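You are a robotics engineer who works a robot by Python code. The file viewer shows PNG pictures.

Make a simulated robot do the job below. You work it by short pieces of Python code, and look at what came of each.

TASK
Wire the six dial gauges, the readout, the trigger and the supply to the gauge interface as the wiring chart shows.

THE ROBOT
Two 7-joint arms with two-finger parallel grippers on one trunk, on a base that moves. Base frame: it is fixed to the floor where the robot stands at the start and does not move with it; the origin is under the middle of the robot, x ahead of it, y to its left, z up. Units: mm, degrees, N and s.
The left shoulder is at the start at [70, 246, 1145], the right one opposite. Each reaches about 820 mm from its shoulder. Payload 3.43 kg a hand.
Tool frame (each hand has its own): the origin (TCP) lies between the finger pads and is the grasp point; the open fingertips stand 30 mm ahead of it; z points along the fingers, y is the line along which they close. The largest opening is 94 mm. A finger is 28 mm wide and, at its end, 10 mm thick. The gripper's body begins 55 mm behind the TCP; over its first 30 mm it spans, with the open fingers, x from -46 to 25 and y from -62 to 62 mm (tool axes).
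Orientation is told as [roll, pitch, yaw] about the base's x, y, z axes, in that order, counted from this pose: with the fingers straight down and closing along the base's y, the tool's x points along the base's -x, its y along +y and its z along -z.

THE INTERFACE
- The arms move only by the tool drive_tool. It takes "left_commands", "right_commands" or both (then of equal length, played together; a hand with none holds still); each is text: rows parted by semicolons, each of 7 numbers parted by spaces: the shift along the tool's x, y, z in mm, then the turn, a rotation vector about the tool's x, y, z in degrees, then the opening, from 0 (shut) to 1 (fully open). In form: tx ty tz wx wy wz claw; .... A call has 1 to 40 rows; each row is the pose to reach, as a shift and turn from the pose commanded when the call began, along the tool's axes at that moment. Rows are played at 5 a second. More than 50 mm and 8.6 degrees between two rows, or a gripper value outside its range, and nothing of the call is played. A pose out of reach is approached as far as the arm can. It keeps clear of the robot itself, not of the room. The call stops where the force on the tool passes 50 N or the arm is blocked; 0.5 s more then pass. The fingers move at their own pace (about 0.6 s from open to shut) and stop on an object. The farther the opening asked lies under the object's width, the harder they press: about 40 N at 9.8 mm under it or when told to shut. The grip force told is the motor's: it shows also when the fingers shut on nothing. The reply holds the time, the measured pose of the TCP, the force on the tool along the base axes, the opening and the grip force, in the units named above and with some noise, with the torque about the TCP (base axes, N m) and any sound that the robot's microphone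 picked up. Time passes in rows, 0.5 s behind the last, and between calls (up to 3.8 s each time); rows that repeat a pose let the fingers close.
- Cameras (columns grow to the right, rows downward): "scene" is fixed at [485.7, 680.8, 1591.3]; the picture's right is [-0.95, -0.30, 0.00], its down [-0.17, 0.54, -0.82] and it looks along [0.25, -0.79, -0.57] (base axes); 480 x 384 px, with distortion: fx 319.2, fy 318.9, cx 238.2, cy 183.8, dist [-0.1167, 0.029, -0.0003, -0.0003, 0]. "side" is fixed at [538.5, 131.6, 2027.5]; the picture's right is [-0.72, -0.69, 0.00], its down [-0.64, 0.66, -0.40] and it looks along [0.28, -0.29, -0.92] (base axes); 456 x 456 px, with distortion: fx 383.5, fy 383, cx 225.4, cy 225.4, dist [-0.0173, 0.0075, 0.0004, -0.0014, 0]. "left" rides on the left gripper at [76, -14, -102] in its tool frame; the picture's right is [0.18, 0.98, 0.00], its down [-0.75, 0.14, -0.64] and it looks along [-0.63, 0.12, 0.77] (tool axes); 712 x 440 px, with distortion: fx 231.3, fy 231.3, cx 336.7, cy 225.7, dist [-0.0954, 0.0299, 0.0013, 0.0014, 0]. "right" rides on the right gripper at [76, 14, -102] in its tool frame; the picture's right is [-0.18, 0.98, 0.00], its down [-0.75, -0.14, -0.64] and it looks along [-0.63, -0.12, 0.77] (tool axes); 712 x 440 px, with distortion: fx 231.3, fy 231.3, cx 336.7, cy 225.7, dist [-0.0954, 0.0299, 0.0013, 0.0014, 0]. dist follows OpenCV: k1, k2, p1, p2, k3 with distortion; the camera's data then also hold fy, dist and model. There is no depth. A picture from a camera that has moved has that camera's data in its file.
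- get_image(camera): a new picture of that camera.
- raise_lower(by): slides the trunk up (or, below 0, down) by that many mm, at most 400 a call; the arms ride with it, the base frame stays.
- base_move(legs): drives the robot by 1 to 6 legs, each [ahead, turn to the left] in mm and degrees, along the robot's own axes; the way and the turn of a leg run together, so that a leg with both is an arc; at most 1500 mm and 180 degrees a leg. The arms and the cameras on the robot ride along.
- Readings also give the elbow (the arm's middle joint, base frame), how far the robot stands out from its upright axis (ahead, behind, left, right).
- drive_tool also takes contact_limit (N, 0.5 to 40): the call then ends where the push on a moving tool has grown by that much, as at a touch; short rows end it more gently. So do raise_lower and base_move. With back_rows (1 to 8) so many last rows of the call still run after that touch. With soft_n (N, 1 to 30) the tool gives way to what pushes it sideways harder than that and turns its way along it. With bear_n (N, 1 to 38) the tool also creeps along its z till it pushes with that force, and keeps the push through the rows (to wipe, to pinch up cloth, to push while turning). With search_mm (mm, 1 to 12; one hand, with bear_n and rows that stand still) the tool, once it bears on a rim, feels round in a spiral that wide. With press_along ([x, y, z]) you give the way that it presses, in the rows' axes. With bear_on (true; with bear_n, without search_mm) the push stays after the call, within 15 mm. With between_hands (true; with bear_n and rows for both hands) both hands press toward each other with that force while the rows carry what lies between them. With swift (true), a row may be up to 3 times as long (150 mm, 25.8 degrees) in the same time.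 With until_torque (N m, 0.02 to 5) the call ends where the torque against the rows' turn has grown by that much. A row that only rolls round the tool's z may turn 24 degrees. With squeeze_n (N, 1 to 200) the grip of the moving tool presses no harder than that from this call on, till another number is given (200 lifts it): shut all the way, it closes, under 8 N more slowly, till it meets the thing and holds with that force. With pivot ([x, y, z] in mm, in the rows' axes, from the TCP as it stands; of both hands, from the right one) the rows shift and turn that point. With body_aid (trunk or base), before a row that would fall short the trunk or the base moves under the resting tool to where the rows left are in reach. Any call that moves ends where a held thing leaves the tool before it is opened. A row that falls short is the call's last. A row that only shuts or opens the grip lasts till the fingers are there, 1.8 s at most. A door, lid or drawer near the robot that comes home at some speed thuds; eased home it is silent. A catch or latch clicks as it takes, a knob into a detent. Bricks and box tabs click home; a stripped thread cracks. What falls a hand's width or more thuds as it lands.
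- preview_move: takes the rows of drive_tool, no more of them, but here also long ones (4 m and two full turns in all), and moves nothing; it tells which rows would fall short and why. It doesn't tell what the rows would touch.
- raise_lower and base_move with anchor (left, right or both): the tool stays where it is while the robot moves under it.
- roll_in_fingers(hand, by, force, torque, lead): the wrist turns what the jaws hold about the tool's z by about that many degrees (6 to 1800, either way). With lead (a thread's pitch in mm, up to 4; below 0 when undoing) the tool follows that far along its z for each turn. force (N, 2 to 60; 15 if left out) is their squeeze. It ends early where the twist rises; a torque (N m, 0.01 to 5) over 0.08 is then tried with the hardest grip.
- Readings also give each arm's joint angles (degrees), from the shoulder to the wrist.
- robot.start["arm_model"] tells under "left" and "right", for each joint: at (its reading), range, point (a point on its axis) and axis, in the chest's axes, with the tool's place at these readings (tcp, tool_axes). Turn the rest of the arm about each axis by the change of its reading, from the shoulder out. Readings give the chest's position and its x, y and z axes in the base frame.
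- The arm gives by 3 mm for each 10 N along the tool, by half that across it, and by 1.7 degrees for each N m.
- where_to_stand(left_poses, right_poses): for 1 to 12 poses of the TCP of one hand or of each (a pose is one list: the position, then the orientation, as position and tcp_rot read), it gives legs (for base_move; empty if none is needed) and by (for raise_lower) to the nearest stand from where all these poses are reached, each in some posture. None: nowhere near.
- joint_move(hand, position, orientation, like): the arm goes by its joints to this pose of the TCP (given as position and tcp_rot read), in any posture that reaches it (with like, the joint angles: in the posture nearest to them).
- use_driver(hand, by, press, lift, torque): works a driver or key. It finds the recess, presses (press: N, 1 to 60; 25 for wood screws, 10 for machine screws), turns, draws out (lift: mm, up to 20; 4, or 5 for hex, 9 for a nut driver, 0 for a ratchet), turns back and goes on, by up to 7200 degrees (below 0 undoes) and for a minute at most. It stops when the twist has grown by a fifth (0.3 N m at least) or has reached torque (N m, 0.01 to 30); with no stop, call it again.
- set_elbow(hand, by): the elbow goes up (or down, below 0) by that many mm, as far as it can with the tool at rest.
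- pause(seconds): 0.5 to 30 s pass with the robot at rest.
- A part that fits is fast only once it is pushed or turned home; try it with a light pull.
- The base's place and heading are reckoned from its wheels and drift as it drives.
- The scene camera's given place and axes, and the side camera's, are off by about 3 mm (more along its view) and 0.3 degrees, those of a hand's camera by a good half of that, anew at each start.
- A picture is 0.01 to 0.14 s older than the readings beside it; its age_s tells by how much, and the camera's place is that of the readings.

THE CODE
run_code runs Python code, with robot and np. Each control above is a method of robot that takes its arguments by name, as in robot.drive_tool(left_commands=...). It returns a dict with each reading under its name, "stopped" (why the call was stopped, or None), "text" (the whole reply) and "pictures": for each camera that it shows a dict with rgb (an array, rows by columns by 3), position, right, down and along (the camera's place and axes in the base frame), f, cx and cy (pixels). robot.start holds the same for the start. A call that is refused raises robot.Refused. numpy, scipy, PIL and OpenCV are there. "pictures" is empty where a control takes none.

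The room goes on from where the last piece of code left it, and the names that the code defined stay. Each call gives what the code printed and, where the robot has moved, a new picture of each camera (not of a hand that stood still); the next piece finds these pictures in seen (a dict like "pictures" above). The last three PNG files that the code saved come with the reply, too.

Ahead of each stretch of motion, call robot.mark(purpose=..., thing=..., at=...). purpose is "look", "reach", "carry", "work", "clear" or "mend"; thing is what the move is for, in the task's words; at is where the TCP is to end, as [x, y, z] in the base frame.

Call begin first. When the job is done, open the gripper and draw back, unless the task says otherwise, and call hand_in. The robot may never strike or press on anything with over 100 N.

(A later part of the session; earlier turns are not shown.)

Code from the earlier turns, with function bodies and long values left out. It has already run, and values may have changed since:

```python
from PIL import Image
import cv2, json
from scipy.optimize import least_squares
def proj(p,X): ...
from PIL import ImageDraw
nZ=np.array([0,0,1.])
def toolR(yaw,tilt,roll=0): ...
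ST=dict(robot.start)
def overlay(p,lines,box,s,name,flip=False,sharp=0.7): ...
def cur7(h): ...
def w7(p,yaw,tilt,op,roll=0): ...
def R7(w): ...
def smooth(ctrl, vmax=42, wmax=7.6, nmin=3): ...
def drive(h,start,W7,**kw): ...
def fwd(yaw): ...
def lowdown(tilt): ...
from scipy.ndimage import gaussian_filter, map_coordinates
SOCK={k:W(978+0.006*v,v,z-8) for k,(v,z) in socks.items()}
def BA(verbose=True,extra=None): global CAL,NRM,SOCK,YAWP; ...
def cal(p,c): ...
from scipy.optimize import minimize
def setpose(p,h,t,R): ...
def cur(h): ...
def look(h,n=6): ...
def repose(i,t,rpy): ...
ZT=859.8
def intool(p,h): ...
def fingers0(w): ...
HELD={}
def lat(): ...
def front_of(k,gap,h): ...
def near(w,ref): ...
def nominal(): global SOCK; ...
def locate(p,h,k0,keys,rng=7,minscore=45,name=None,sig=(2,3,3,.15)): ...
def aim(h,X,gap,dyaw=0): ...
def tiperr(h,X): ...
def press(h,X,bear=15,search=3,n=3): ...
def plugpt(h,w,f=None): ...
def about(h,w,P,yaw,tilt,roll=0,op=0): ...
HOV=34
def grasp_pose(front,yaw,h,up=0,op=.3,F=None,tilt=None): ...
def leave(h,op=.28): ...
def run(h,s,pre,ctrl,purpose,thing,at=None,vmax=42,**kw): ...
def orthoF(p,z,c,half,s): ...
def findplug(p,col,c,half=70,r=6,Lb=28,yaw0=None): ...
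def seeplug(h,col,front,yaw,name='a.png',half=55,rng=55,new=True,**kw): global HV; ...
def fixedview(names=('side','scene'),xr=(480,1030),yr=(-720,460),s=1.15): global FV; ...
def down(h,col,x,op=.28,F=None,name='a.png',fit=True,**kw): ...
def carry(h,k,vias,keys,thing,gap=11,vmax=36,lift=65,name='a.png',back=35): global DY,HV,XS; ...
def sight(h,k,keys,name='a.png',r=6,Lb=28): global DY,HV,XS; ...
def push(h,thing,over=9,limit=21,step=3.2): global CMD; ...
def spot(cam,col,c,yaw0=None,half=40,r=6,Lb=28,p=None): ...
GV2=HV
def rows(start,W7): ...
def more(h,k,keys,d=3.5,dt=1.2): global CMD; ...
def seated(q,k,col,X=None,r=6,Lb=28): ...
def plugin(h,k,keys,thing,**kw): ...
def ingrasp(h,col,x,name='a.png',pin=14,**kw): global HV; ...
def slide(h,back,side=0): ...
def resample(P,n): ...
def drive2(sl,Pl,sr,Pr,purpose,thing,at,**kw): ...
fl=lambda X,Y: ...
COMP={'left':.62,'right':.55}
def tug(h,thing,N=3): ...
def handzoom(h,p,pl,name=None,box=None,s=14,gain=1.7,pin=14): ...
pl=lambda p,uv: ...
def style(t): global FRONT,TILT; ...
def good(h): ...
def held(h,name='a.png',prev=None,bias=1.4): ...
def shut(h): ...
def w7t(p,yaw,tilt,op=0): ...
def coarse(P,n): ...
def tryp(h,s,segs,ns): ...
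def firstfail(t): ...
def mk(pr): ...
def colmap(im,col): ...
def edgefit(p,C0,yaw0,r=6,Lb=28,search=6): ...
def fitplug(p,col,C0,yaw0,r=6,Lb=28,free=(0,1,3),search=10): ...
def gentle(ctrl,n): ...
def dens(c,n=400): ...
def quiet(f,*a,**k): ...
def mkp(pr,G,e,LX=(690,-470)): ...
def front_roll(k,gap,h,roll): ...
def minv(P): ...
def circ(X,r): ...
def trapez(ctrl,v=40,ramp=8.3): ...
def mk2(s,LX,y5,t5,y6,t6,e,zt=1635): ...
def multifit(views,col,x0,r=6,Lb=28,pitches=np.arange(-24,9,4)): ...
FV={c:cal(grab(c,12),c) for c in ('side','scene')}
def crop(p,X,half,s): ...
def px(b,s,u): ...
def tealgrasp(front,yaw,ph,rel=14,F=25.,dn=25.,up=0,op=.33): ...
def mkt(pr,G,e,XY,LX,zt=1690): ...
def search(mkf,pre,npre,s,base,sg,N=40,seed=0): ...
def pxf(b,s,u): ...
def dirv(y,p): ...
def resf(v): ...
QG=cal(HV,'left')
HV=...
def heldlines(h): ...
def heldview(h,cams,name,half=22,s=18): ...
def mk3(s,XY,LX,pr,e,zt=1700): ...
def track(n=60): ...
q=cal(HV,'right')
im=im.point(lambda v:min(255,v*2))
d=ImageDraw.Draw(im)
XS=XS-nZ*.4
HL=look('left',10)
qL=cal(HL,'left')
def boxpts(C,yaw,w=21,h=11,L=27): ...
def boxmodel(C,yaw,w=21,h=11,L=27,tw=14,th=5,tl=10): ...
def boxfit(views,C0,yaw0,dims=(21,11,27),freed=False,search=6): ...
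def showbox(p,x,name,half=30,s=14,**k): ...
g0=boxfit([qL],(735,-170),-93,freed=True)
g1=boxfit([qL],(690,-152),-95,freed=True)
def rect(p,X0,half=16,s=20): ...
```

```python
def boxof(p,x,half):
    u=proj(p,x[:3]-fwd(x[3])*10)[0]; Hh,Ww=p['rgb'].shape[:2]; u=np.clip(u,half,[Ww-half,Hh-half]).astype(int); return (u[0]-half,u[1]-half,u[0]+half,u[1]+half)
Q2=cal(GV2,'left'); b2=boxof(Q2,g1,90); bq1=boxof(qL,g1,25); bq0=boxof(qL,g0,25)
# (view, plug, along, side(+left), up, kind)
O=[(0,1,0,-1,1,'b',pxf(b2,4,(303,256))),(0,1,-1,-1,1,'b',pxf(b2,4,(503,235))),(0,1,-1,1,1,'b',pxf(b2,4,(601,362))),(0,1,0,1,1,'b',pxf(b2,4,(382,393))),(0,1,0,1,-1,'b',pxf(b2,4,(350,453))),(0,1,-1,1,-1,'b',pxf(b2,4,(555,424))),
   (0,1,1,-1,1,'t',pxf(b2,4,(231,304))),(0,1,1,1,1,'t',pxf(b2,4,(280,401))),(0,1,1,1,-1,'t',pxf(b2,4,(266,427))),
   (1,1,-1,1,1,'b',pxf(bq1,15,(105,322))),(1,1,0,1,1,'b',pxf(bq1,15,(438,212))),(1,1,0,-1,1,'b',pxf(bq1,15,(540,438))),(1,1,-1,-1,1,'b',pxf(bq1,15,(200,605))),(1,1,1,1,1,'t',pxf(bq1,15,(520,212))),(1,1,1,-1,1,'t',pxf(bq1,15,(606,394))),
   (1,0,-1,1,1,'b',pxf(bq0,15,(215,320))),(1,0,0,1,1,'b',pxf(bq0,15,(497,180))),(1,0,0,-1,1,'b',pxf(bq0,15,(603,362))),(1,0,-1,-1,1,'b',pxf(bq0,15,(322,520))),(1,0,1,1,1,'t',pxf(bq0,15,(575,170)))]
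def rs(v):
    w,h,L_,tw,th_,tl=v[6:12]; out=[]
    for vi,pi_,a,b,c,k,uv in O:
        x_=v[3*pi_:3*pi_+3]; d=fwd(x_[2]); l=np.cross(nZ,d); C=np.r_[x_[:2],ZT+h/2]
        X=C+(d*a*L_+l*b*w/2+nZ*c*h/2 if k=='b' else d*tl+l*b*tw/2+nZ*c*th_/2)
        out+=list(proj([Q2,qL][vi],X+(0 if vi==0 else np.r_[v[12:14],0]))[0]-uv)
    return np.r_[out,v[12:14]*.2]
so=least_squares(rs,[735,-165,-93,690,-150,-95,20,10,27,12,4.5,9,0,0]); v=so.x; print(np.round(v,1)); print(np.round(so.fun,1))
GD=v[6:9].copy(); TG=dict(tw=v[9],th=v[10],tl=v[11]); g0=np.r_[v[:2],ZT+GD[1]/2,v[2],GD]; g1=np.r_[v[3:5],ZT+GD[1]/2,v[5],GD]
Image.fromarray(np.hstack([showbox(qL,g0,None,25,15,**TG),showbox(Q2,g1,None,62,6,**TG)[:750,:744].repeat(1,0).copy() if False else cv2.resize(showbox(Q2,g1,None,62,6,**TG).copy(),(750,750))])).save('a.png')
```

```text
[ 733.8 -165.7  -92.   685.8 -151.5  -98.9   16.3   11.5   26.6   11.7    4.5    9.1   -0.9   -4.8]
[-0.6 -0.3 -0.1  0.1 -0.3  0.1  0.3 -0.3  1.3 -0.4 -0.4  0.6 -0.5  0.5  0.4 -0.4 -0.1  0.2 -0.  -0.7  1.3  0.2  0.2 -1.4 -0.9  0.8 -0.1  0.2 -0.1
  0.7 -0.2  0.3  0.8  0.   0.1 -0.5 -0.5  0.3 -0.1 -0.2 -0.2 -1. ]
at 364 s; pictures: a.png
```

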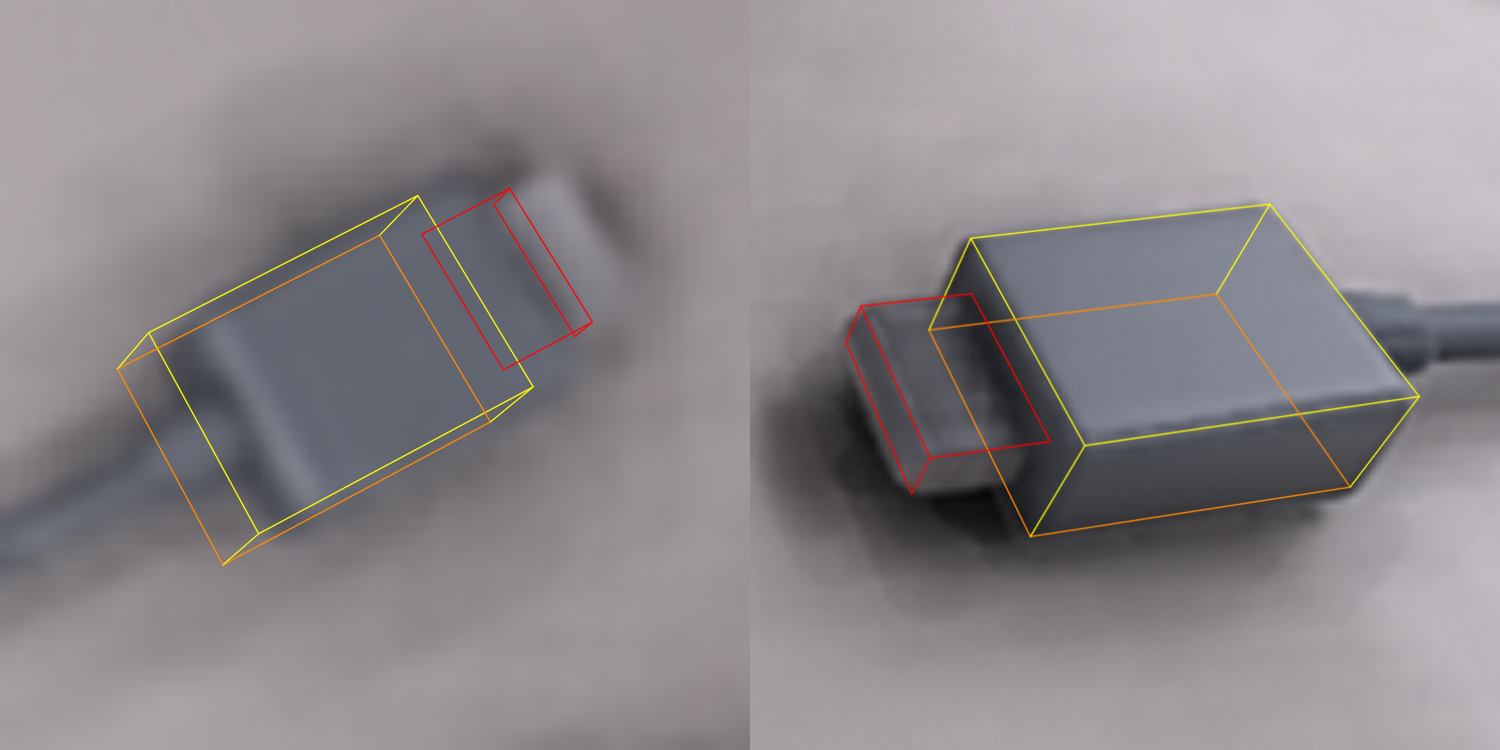

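```python
style(22); GD=np.array([17,12,27.6]); TG=dict(tw=12,th=4.5,tl=9.5)
g0=np.r_[733,-171,ZT+6,-92,GD]; g1=np.r_[685,-156.8,ZT+6,-99,GD]
s=cur7('left'); g=grasp_pose(g0[:2],g0[3],'left',HOV,.36); G=grasp_pose(g0[:2],g0[3],'left',0,.36)
Pl=smooth([s,w7t([750,-130,1010],-78,18,.36),g],vmax=14)
HELD['left']=dict(front=26.5,pin=10,down=lowdown(22)-6,tilt=22,r=6,Lb=28); eR=front_of('RO',11,'left')
CR=smooth([G,w7t(G[:3]+[0,0,80],G[3],22),w7t([800,60,1020],-60,22),w7t([880,290,985],-18,22),w7t(eR[:3]-NRM*35+[0,0,8],YAWP,22),eR])
t=tryp('left',s,[Pl,[g,G],CR,[eR,front_of('RO',-28,'left')]],[10,1,20,1])
sr=cur7('right'); sr[6]=0; orr=sr.copy(); orr[6]=.28; ur=orr.copy(); ur[:3]+=-NRM*22-R7(sr)[:,2]*62
Pr=np.array([orr,orr]+list(smooth([orr,ur,w7([760,-600,1070],-8,14,.5,-4),w7t([640,-570,1110],-10,12,.8)],vmax=30))); print(len(Pl),len(Pr))
if firstfail(t)==99:
    if len(Pr)<len(Pl): Pr=np.vstack([Pr]+[Pr[-1:]]*(len(Pl)-len(Pr)))
    r=drive2(s,Pl,sr,Pr,'reach','grey lead plug (right hand clears the trigger box)',G[:3])
    HV=look('left',10); q=cal(HV,'left'); showbox(q,g0,'a.png',42,11,**TG); print(cur7('left')-g)
```

```text
[10, 11, 29, 30] every row is in reach
16 15
preview 16 every row is in reach
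t=368.5 stop=None pos=[733.9, -144.6, 928.0] rot=[0.1, -22.1, -91.9] F=[0.4, 0.0, 0.4] T=[-0.05, 0.02, 0.0] w=35.1 g=0.1 q=[92.7, 41.6, 63.2, 115.4, -86.2, -51.9, 14.6] el=[721.2, 234.0, 1241.1] chest=[306.2, -76.0, 1242.8]
   >> left joints allow a turn about the tool's z of: [180.0, -290.0] | right joints allow a turn about the tool's z of: [130.0, -220.0]
t=368.5 stop=None pos=[636.8, -573.8, 1109.2] rot=[0.3, -11.9, -9.7] F=[0.9, -0.1, 0.3] T=[0.04, 0.03, -0.02] w=75.3 g=0.0 q=[162.4, 75.4, 20.0, 115.7, -54.8, -89.0, 49.3] el=[263.2, -614.3, 1313.3] chest=[306.2, -76.0, 1242.8]
   >> left joints allow a turn about the tool's z of: [180.0, -290.0] | right joints allow a turn about the tool's z of: [130.0, -220.0]
[-0.01  0.42  1.14  0.14  0.1   0.09  0.  ]
at 369 s; pictures: scene, right, left, side, a.png
```

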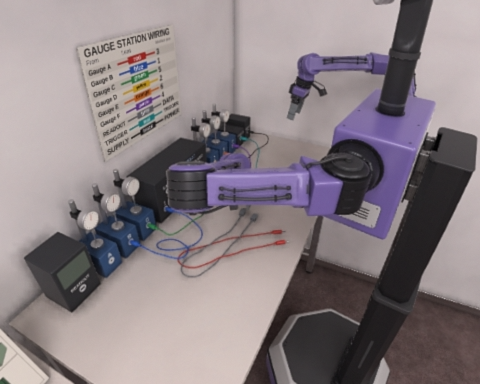

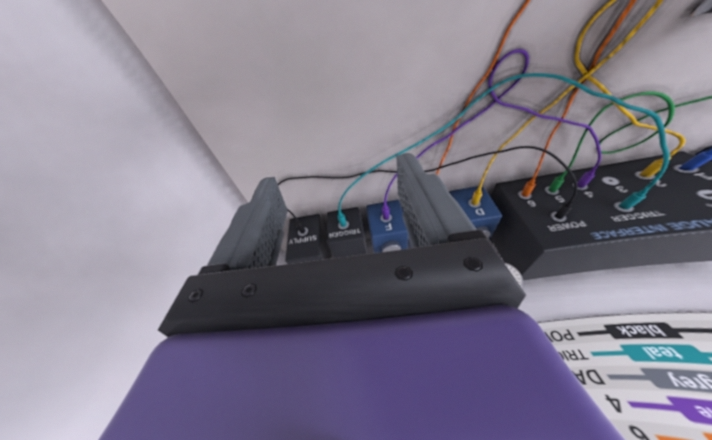

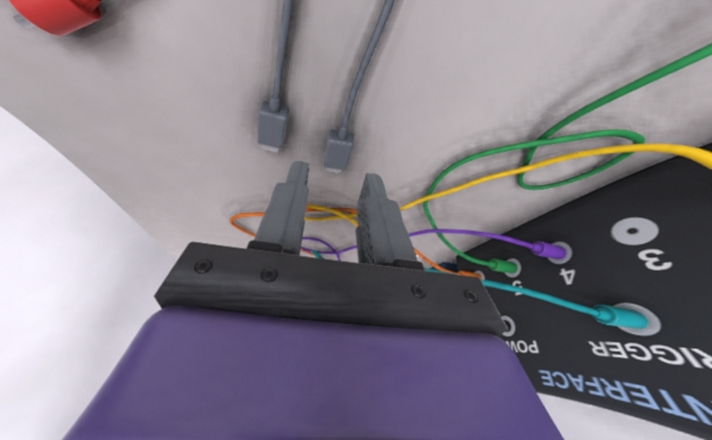

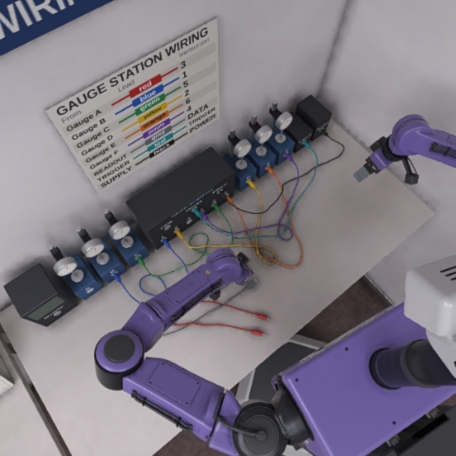

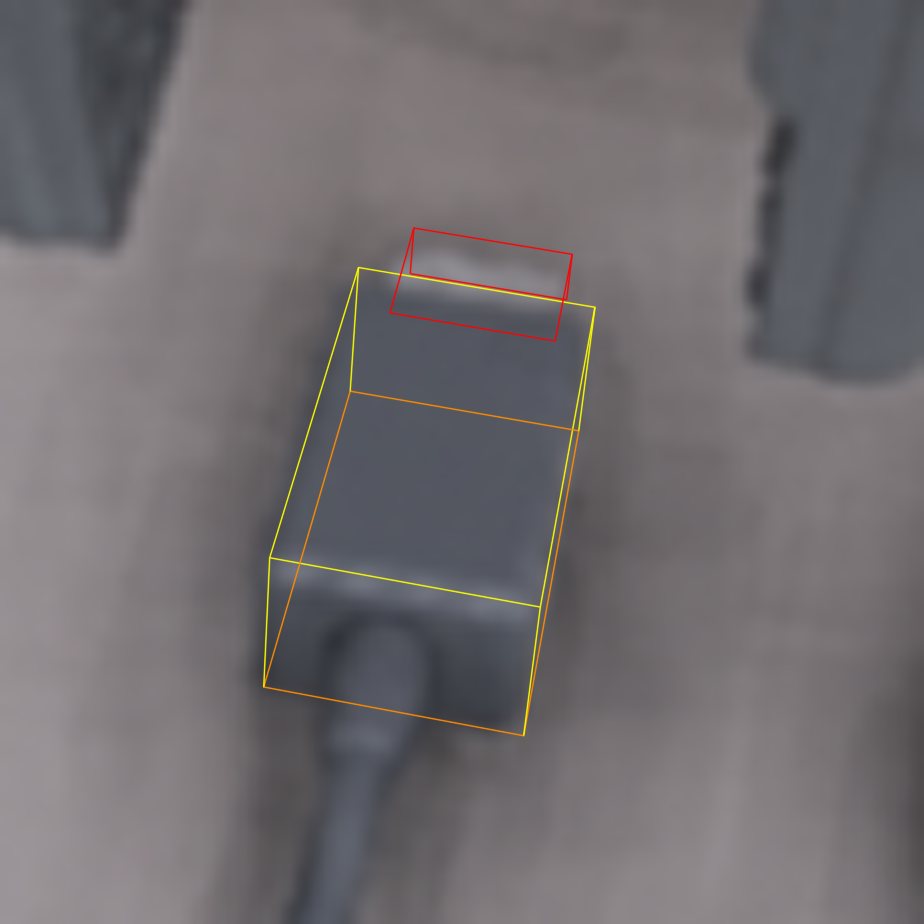

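```python
g0[:2]=[733.2,-170.2]
down('left','grey',g0,op=.35,fit=False)
HV=look('left',10); t,R=HV['tcp']; m=cur7('left'); t2=np.r_[t[:2],ZT+lowdown(m[4])]; q=cal(setpose(HV,'left',t2,R),'left'); showbox(q,g0,'a.png',42,11,**TG)
d=g0[:3]-t2; print(d@fwd(m[3]),d@np.cross(nZ,fwd(m[3])),m[2]-t2[2])
```

```text
t=371.1 stop=stopped in row 9 (left hand): the force on the tool changed by as much as was asked; the commanded pose now lies on the row's line, as far along as the tool got pos=[734.4, -144.4, 893.8] rot=[0.1, -22.1, -91.9] F=[-1.2, 0.2, 0.4] T=[0.03, 0.0, 0.02] w=33.3 g=0.0 q=[89.3, 39.6, 61.0, 112.3, -90.9, -47.8, 14.3] el=[725.1, 225.2, 1224.9] chest=[306.1, -75.8, 1242.8]
   >> left joints allow a turn about the tool's z of: [180.0, -300.0] | stopped in row 9 (left hand): the force on the tool changed by as much as was asked; the commanded pose now lies on the row's line, as far along as the tool got
off [ 0.29 -0.18  0.94  0.14  0.1   0.09]
26.050405127890297 -0.11691094434759094 0.9370004954682827
at 371 s; pictures: scene, left, side, a.png
```

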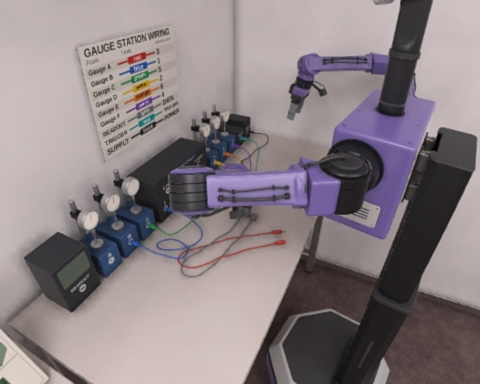

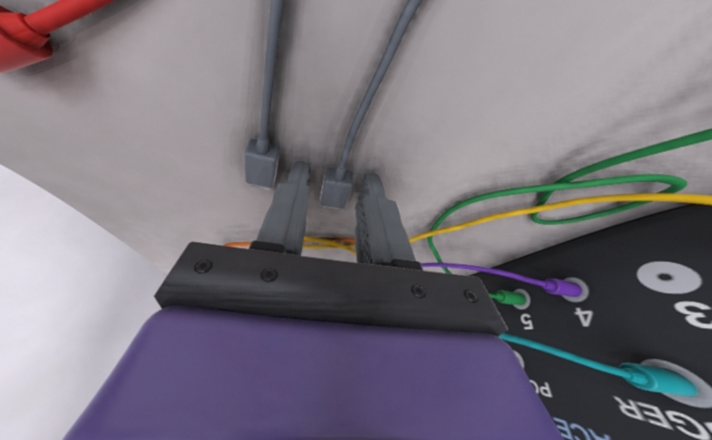

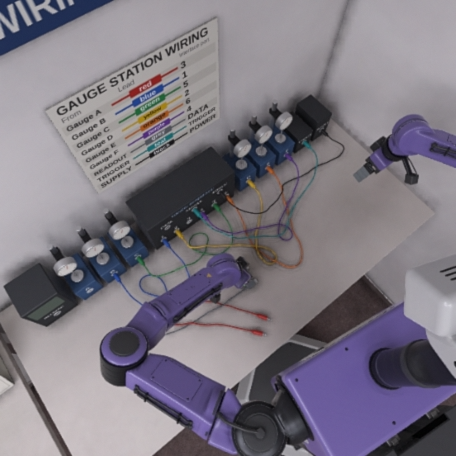

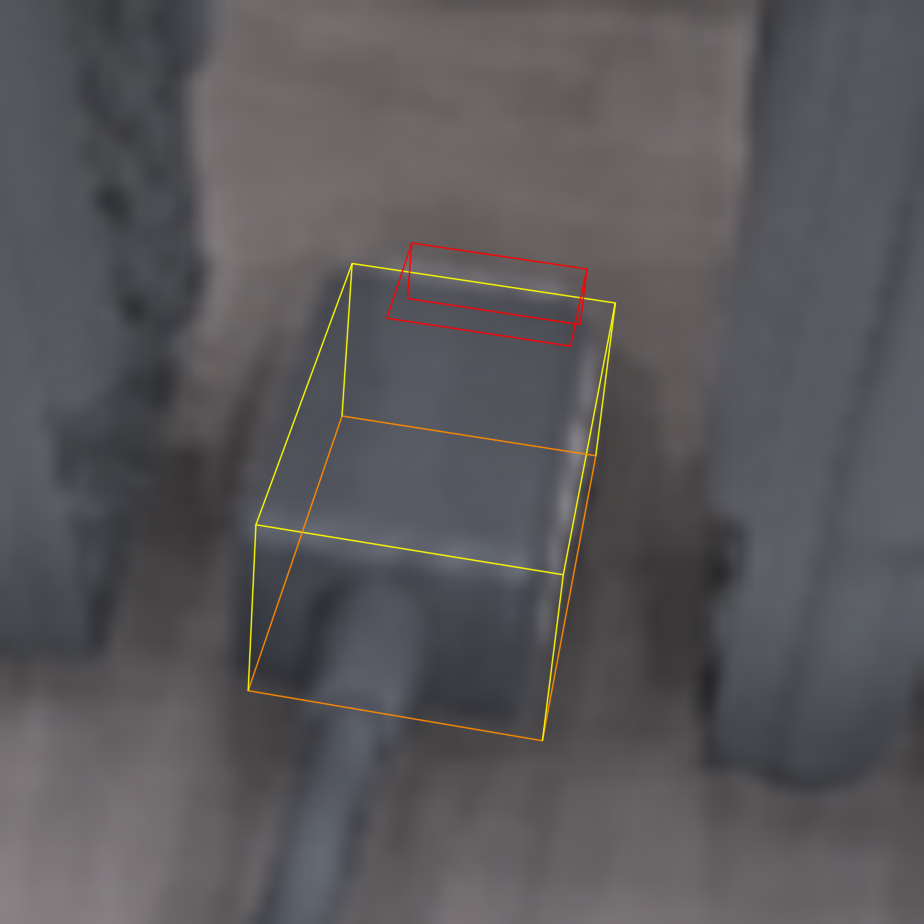

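```python
HELD['left']=dict(front=26.1,pin=10,down=lowdown(m[4])-6,tilt=m[4],r=6,Lb=28)
def boxzoom(p,h='left'):
    g=HELD[h]; q=cal(setpose(p,h,np.zeros(3),toolR(0,g['tilt'])),h); q=dict(q); q['f32']=255*(q['f32']/255)**(1/1.4)
    return overlay(q,boxmodel(np.array([g['front'],g.get('side',0),-g['down']]),0,*GD,**TG),(308,155,366,225),10,None,flip=True,sharp=1)
s=cur7('left'); c=s.copy(); c[6]=0; drive('left',s,[c]); zb=boxzoom(look('left',10))
if ST['left_gripper_width']>13:
    r=carry('left','RO',[([800,60,1025],-62),([880,280,990],-20)],['RO','A','B','C'],'grey lead plug to the readout',lift=85,vmax=34)
    Image.fromarray(np.hstack([zb,boxzoom(HV)])).save('a.png'); print(ST['left_contact_force'])
    fixedview(('scene',),xr=(520,1050),yr=(-300,460),s=1.6).save('c.png')
```

```text
t=371.6 stop=None pos=[735.1, -142.9, 893.1] rot=[0.0, -22.1, -91.9] F=[-0.9, 0.8, 1.5] T=[0.04, 0.07, 0.02] w=16.7 g=39.7 q=[89.3, 39.7, 61.0, 112.2, -90.7, -47.8, 13.9] el=[725.1, 225.2, 1224.9] chest=[306.2, -75.9, 1242.8]
   >> left joints allow a turn about the tool's z of: [180.0, -300.0]
preview 22 rows: every row is in reach
t=376.6 stop=None pos=[982.6, 325.6, 933.4] rot=[0.0, -22.3, -8.3] F=[-0.8, 1.1, -0.6] T=[-0.03, -0.01, 0.03] w=16.7 g=40.3 q=[103.2, 78.5, 51.5, 77.8, -71.3, -50.9, 20.9] el=[610.0, 377.7, 1241.9] chest=[306.1, -75.6, 1242.3]
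   >> left joints allow a turn about the tool's z of: [190.0, -150.0]
landed off by [ 0.32 -2.24  1.42 -0.32  0.2   0.  ]
locate RO from ['RO', 'A', 'B'] du dv dz dyaw [ 0.04 -0.06 -0.28  0.09] sd [0.45 0.22 0.22 0.13] res px [-0.08 -0.01  0.18  0.18 -0.07 -0.16]
tip in/left/up [-10.33  -2.32   1.82]
[-0.8, 1.1, -0.6]
at 377 s; pictures: scene, left, side, b.png, a.png, c.png
```

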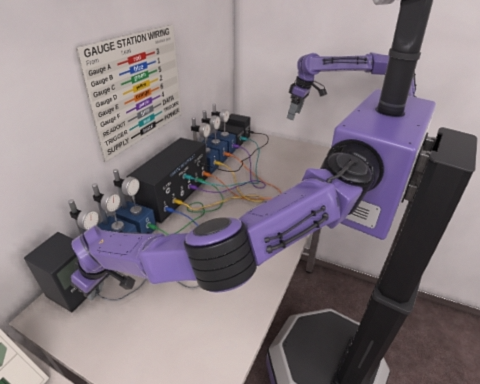

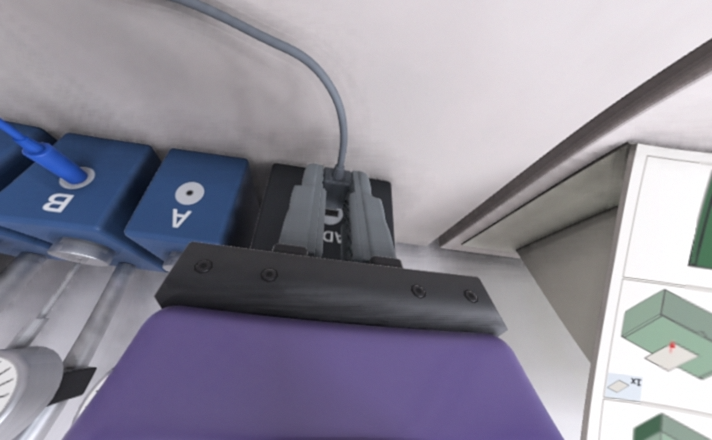

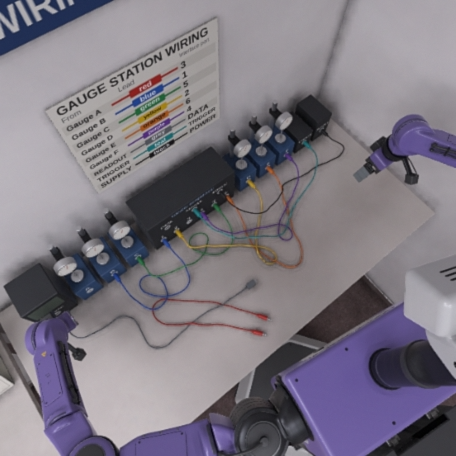

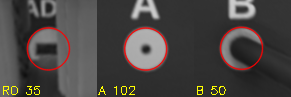

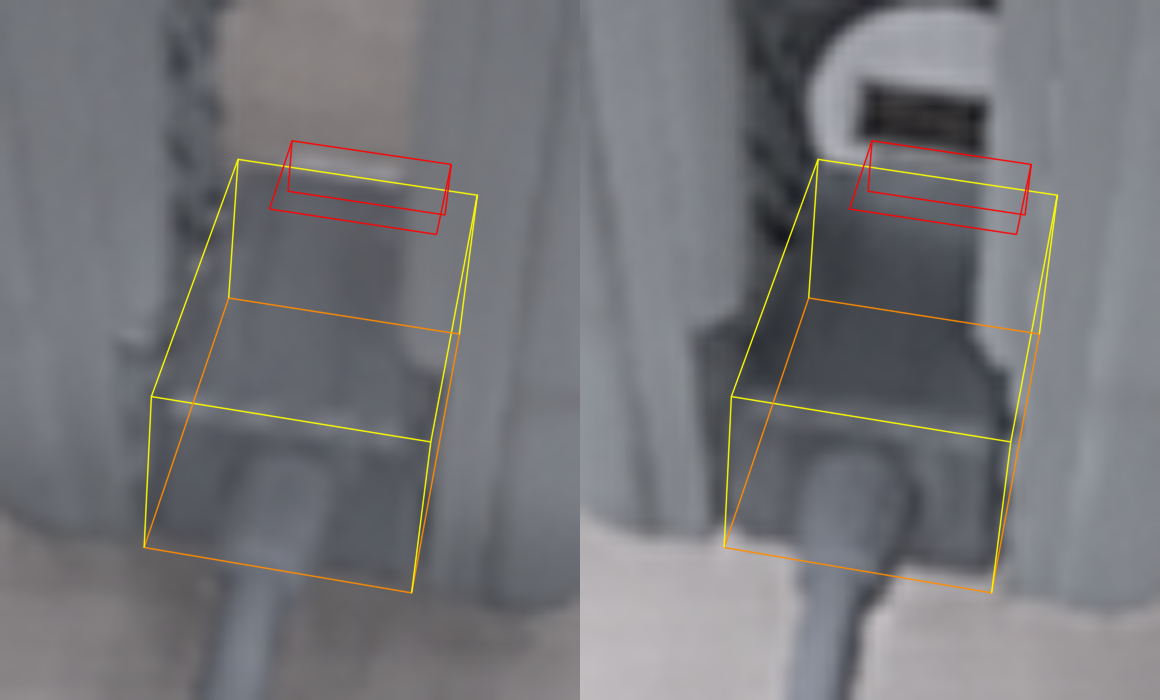

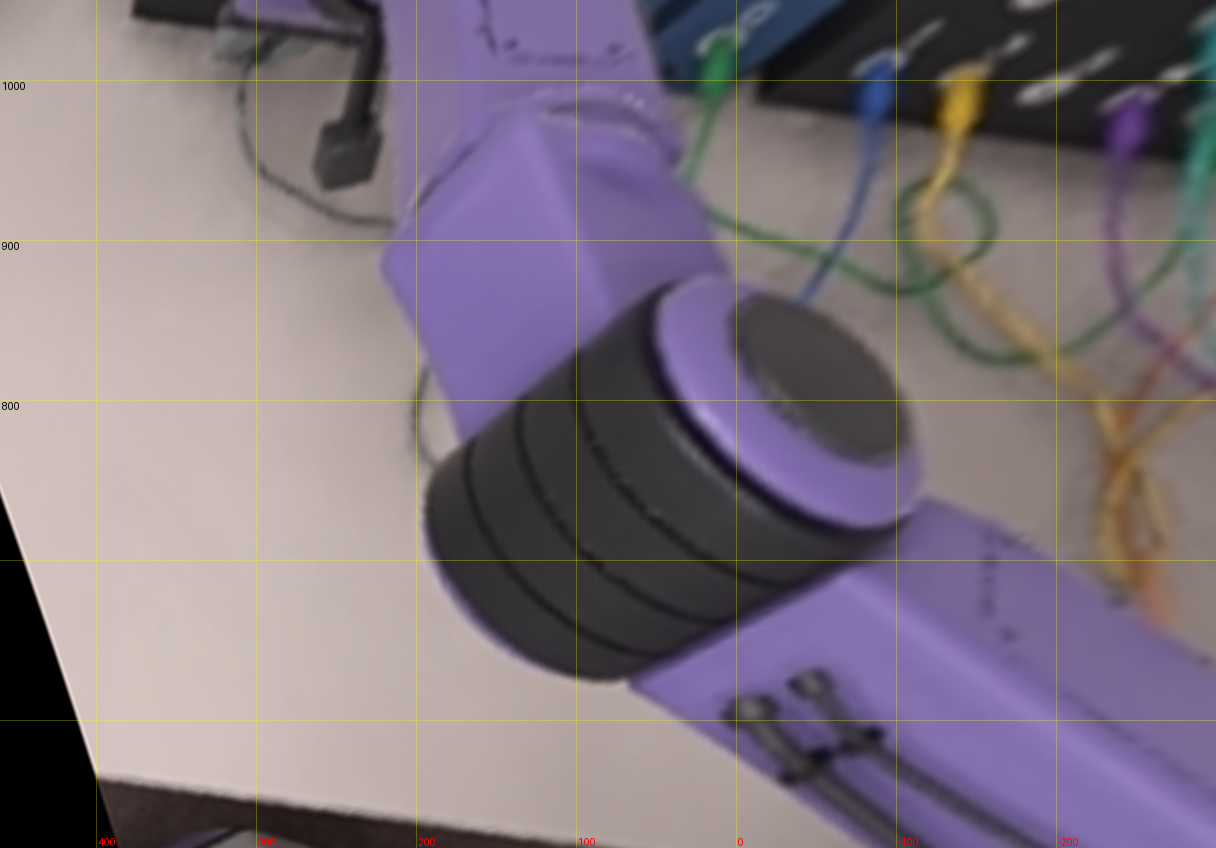

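```python
HELD['left']['down']+=.2; HELD['left']['front']+=.3; COMP['left']=.56
f=plugin('left','RO',['A','B','C'],'grey lead plug in the readout',over=8)
Image.fromarray(np.hstack([zb,boxzoom(HV)])).save('a.png')
```

```text
t=379.0 stop=None pos=[1003.0, 324.0, 931.3] rot=[0.0, -21.2, -7.9] F=[-16.6, -1.0, -0.5] T=[0.0, 0.46, -0.07] w=16.5 g=40.1 q=[100.0, 71.9, 51.8, 69.1, -63.6, -50.7, 16.3] el=[632.3, 359.4, 1243.4] chest=[302.8, -75.8, 1242.5]
   >> left joints allow a turn about the tool's z of: [190.0, -160.0] | heard: snap
tip in/left/up [ 9.87 -0.82 -1.17] mean F [-15.53, -0.88, -1.28]
locate RO from ['A', 'B'] du dv dz dyaw [ 0.19 -1.37 -0.75  0.06] sd [0.74 0.51 0.36 0.15] res px [ 0.01  0.18  0.01 -0.16]
tip in/left/up [ 9.72  0.49 -0.7 ]
t=380.0 stop=None pos=[1002.5, 323.8, 930.9] rot=[0.3, -22.2, -7.9] F=[3.7, 0.7, -2.3] T=[0.01, -0.03, 0.05] w=16.5 g=39.6 q=[101.3, 73.6, 51.1, 71.6, -66.5, -49.7, 17.8] el=[625.2, 366.2, 1241.8] chest=[306.9, -76.8, 1242.1]
   >> left joints allow a turn about the tool's z of: [190.0, -220.0]
PULL N 1.8 [ 1.94  0.87 -1.02] depth 9.72 -> [ 9.74  0.43 -0.47]
at 380 s; pictures: scene, left, side, b.png, a.png
```

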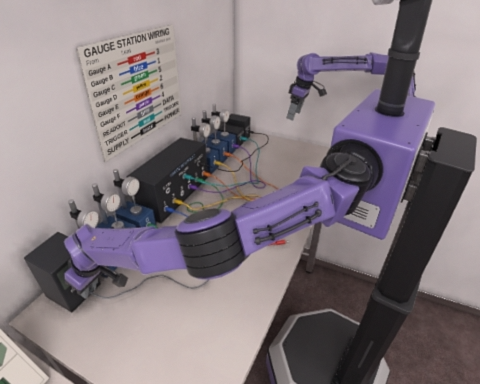

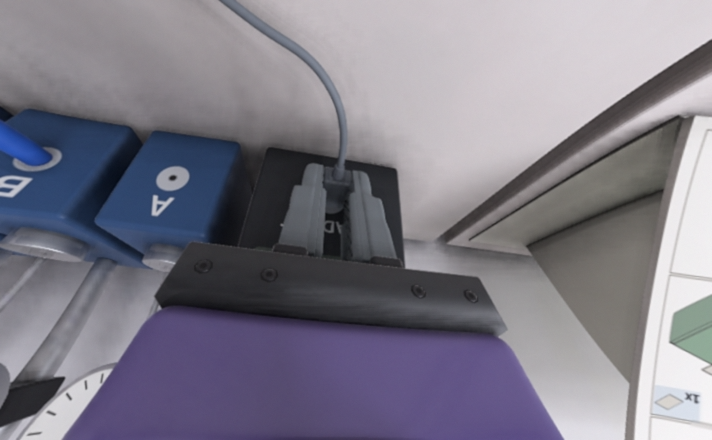

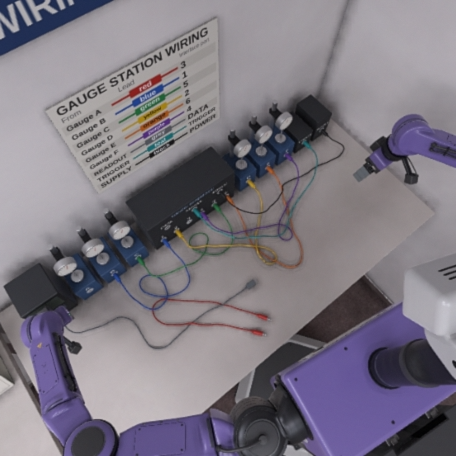

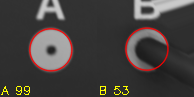

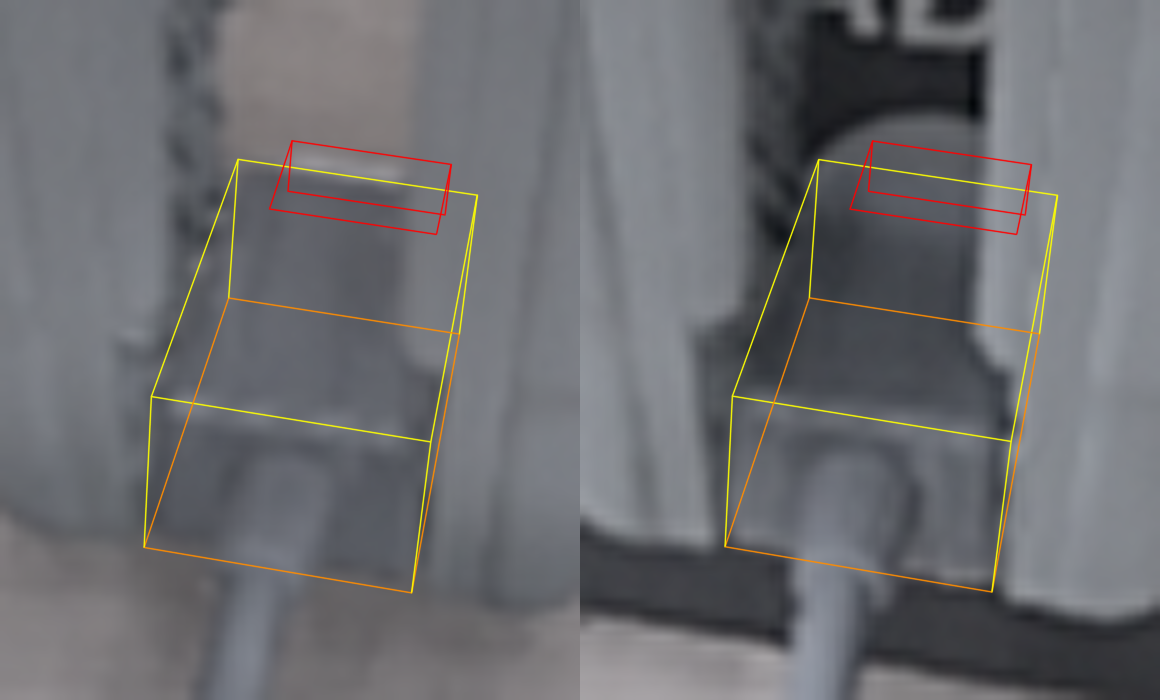

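```python
im=fixedview(xr=(520,1050),yr=(-380,420),s=1.7); im.save('b.png')
for c in ('side','scene'):
    spot(c,'red',(593,-97),-150,20,p=FV[c]); xr1=spot(c,'red',(580,-45),-150,20,p=FV[c])
HR=look('right'); qR=cal(HR,'right')
# teal cable behind the TRIGGER plug: best match over three cameras, slice by slice
VV=[FV['side'],FV['scene'],qR]; MM=[cv2.GaussianBlur(colmap(p['f32'],'teal'),(0,0),.7) for p in VV]; MM=[M-np.median(M) for M in MM]; TEAL=[]
for back in (15,45,60,80,100,120,140,160):
    a,b=np.meshgrid(np.arange(-90,30,1.),np.arange(-100,15,1.)); X=SOCK['TRIG']-NRM*back+a.reshape(-1,1)*lat()+b.reshape(-1,1)*nZ
    sc=np.prod([np.clip(map_coordinates(M,proj(p,X)[:,::-1].T,order=1),0,1) for p,M in zip(VV,MM)],0); i=sc.argmax(); TEAL.append(X[i]); print(back,a.ravel()[i],b.ravel()[i],round(sc[i]*1e4,2))
def boxdist(P,lo,hi): return np.linalg.norm(np.maximum(np.maximum(np.array(lo)-P,P-np.array(hi)),0),axis=1)
def clear(w,width,obs):
    out={}
    for k,(P,rad) in obs.items():
        L_=(P-w[:3])@R7(w); A=L_.copy(); A[:,1]=np.abs(A[:,1])
        d=np.minimum.reduce([boxdist(A,[-14,width/2,15],[14,width/2+10,30]),boxdist(A,[-14,width/2,-40],[14,width/2+17,15]),boxdist(A,[-16,width/2,-55],[16,width/2+22,-40]),boxdist(L_,[-46,-62,-85],[25,62,-55]),boxdist(L_,[50,-40,-130],[100,12,-80])])
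        out[k]=round(float((d-rad).min()),1)
    return out
seg=lambda k,a,b:np.array([SOCK[k]-NRM*t for t in np.linspace(a,b,12)])
OBST={'TRIG':(seg('TRIG',0,28),6),'tealcable':(dens(np.array(TEAL[:7]),60),3),'2':(seg('2',0,36),6),'4':(seg('4',0,36),6)}
HELD['left']=dict(front=26.5,pin=14,down=lowdown(22)-6,tilt=22,r=6,Lb=28)
for rl in (-15,-20,-25,-30):
    w=front_roll('3',-14,'left',rl); w0=front_roll('3',11,'left',rl); print(rl,clear(w0,12,OBST),clear(w,12,OBST),clear(w,22,OBST))
```

```text
side red score 247 [ 586.39  -97.29  865.8  -156.48]
side red score 275 [ 566.71  -54.5   865.8  -150.4 ]
scene red score 298 [ 575.17 -101.11  865.8  -134.53]
scene red score 290 [ 566.18  -55.66  865.8  -147.69]
15 2.0 0.0 183.71
45 1.0 -2.0 28.77
60 1.0 -6.0 35.57
80 -5.0 -9.0 16.96
100 -16.0 -17.0 12.31
120 -29.0 -24.0 7.47
140 1.0 -87.0 0.1
160 -70.0 -33.0 1.92
-15 {'TRIG': 17.8, 'tealcable': 11.2, '2': 19.6, '4': 28.8} {'TRIG': 10.7, 'tealcable': 11.6, '2': 19.3, '4': 26.8} {'TRIG': 5.7, 'tealcable': 6.8, '2': 14.3, '4': 22.2}
-20 {'TRIG': 20.2, 'tealcable': 15.1, '2': 18.0, '4': 29.2} {'TRIG': 15.0, 'tealcable': 16.0, '2': 18.0, '4': 26.9} {'TRIG': 10.0, 'tealcable': 11.0, '2': 13.0, '4': 22.3}
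-25 {'TRIG': 22.7, 'tealcable': 18.7, '2': 16.3, '4': 29.8} {'TRIG': 19.0, 'tealcable': 19.8, '2': 16.3, '4': 27.0} {'TRIG': 14.0, 'tealcable': 14.9, '2': 11.3, '4': 22.7}
-30 {'TRIG': 25.2, 'tealcable': 21.9, '2': 14.3, '4': 30.4} {'TRIG': 22.7, 'tealcable': 23.4, '2': 14.3, '4': 27.3} {'TRIG': 17.7, 'tealcable': 18.5, '2': 9.3, '4': 23.3}
at 380 s; pictures: b.png
```

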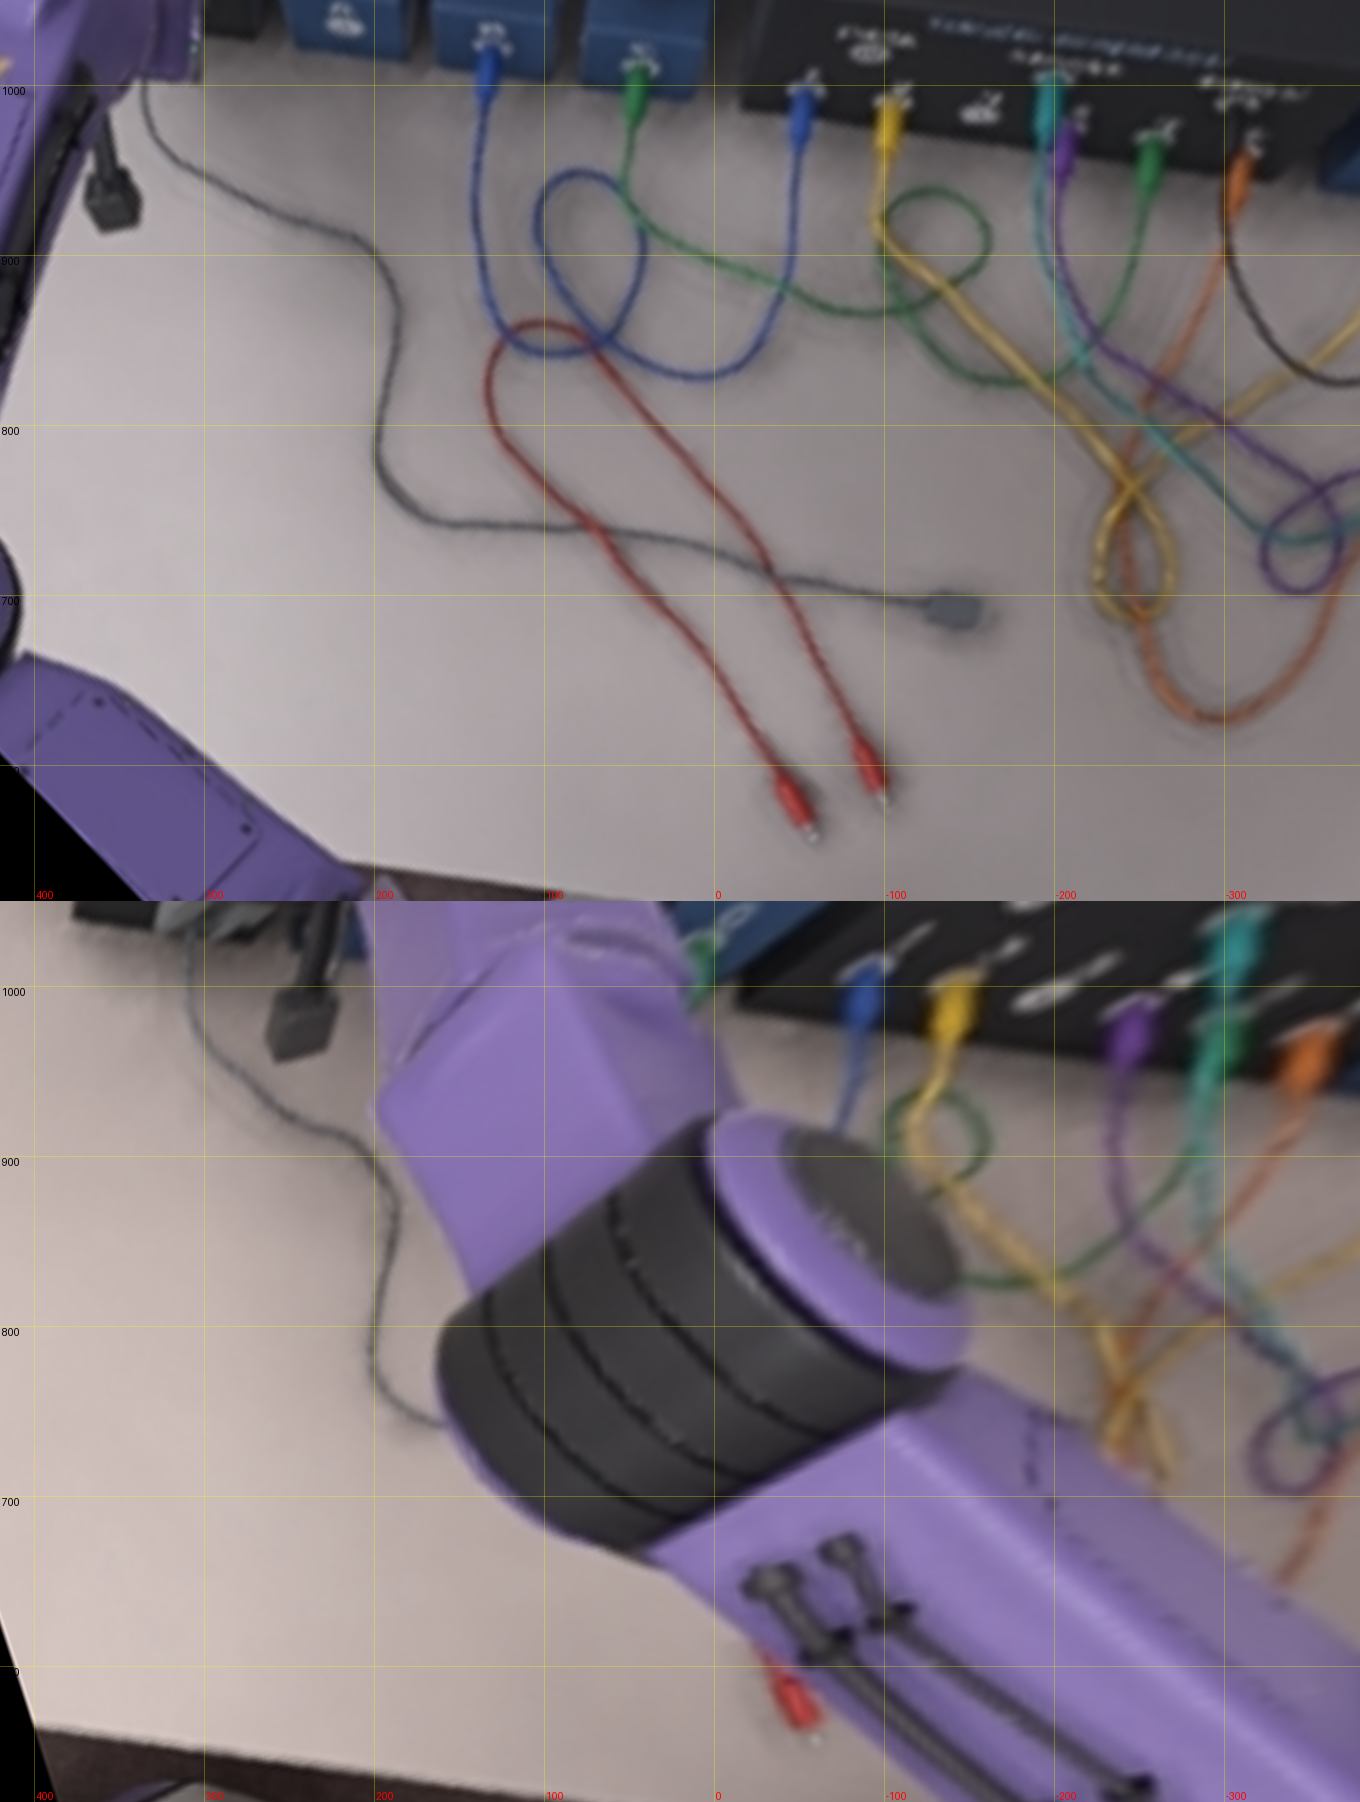

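```python
style(22); RL=-22; s,o,u=leave('left',.36)
g=grasp_pose((563.5,-56),-149,'left',HOV,.33); G=grasp_pose((563.5,-56),-149,'left',0,.33)
ctrl=[o,u,w7t([830,200,1040],-50,22,.33),w7t([650,10,1000],-130,22,.33),g]
def to3(G):
    e=near(front_roll('3',11,'left',RL),-8)
    return [G,w7t(G[:3]+[5,3,85],G[3],22),w7([700,-20,1030],-85,22,0,-6),w7([820,-85,1000],-20,22,0,-18),w7(e[:3]-NRM*32+lat()*8+[0,0,20],YAWP,22,0,RL),e]
t=tryp('left',s,[smooth(ctrl),[g,G],smooth(to3(G)),[front_roll('3',11,'left',RL),front_roll('3',-25,'left',RL)]],[17,1,20,1])
print([min(clear(w,12,OBST).values()) for w in smooth(to3(G))[-8:]])
if firstfail(t)==99:
    r=run('left',s,[o],ctrl,'reach','red lead plug',at=G[:3]); x=seeplug('left','red',(563.5,-56),-149,rng=22)
```

```text
[17, 18, 38, 39] every row is in reach
[107.0, 90.2, 72.1, 51.6, 29.8, 16.7, 16.6, 16.6]
preview 25 rows: every row is in reach
t=386.1 stop=None pos=[580.6, -43.0, 931.1] rot=[-0.4, -22.5, -149.2] F=[-0.7, -0.7, -0.4] T=[-0.01, 0.04, -0.01] w=31.5 g=0.0 q=[99.8, 53.2, 50.9, 138.2, -74.0, -59.5, -39.5] el=[690.9, 293.4, 1254.7] chest=[306.0, -76.4, 1242.3]
   >> left joints allow a turn about the tool's z of: [130.0, -340.0]
landed off by [-5.19 -0.39  4.24 -0.35  0.5  -0.37]
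plug [ 560.41  -55.91  865.8  -150.73    0.      6.     28.  ]
at 386 s; pictures: scene, left, side, a.png
```

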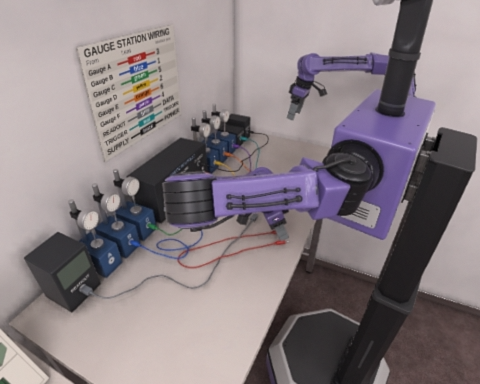

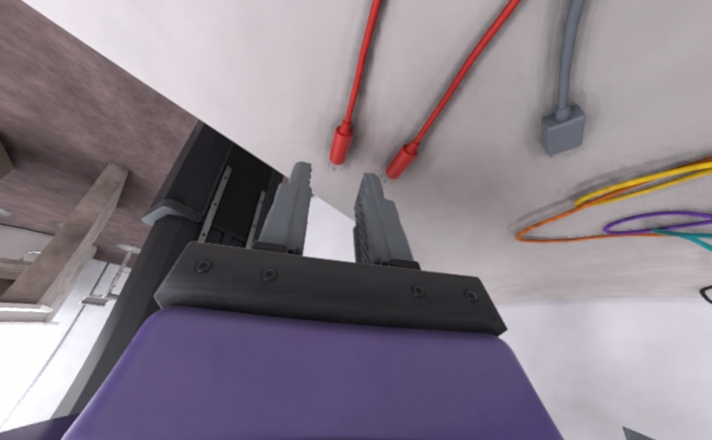

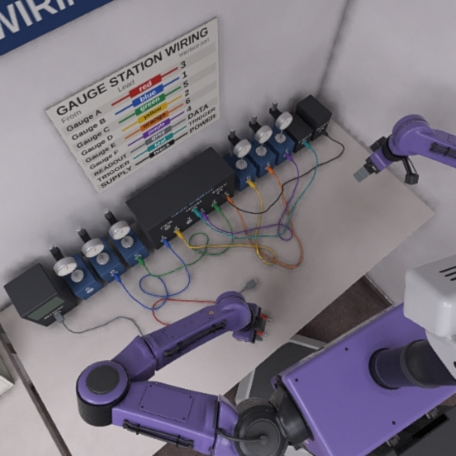

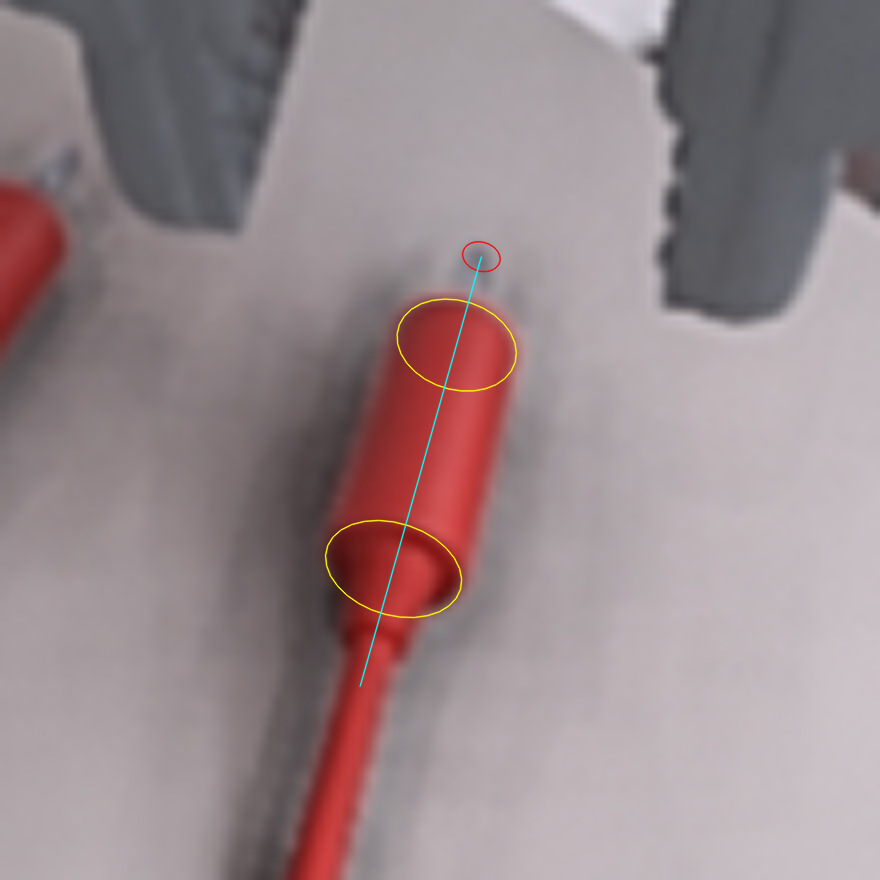

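```python
x=down('left','red',x,F=25.5)
if good('left'):
    HELD['left']['front']+=1; zb=shut('left'); Image.fromarray(zb).save('c.png')
```

```text
t=389.1 stop=stopped in row 10 (left hand): the force on the tool changed by as much as was asked; the commanded pose now lies on the row's line, as far along as the tool got pos=[586.8, -41.1, 892.9] rot=[-0.1, -22.2, -150.4] F=[0.3, -0.3, 0.9] T=[-0.01, 0.0, 0.01] w=27.0 g=0.2 q=[94.7, 51.0, 49.4, 134.0, -79.7, -56.0, -42.1] el=[698.9, 278.4, 1236.0] chest=[305.4, -76.2, 1240.1]
   >> left joints allow a turn about the tool's z of: [130.0, -350.0] | stopped in row 10 (left hand): the force on the tool changed by as much as was asked; the commanded pose now lies on the row's line, as far along as the tool got
off [ 4.15  2.34  0.04  0.29  0.2  -0.09]
in fingers: front 27.0 side 0.6 dyaw -0.2 z off 0.0
t=389.6 stop=None pos=[586.9, -41.1, 892.9] rot=[-0.1, -22.2, -150.4] F=[-0.4, 1.0, 1.3] T=[0.09, 0.02, -0.01] w=11.4 g=39.9 q=[94.7, 51.0, 49.4, 134.0, -79.7, -56.0, -42.1] el=[698.9, 278.4, 1236.0] chest=[305.3, -76.2, 1240.1]
   >> left joints allow a turn about the tool's z of: [130.0, -350.0]
at 390 s; pictures: scene, left, side, a.png, c.png
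```

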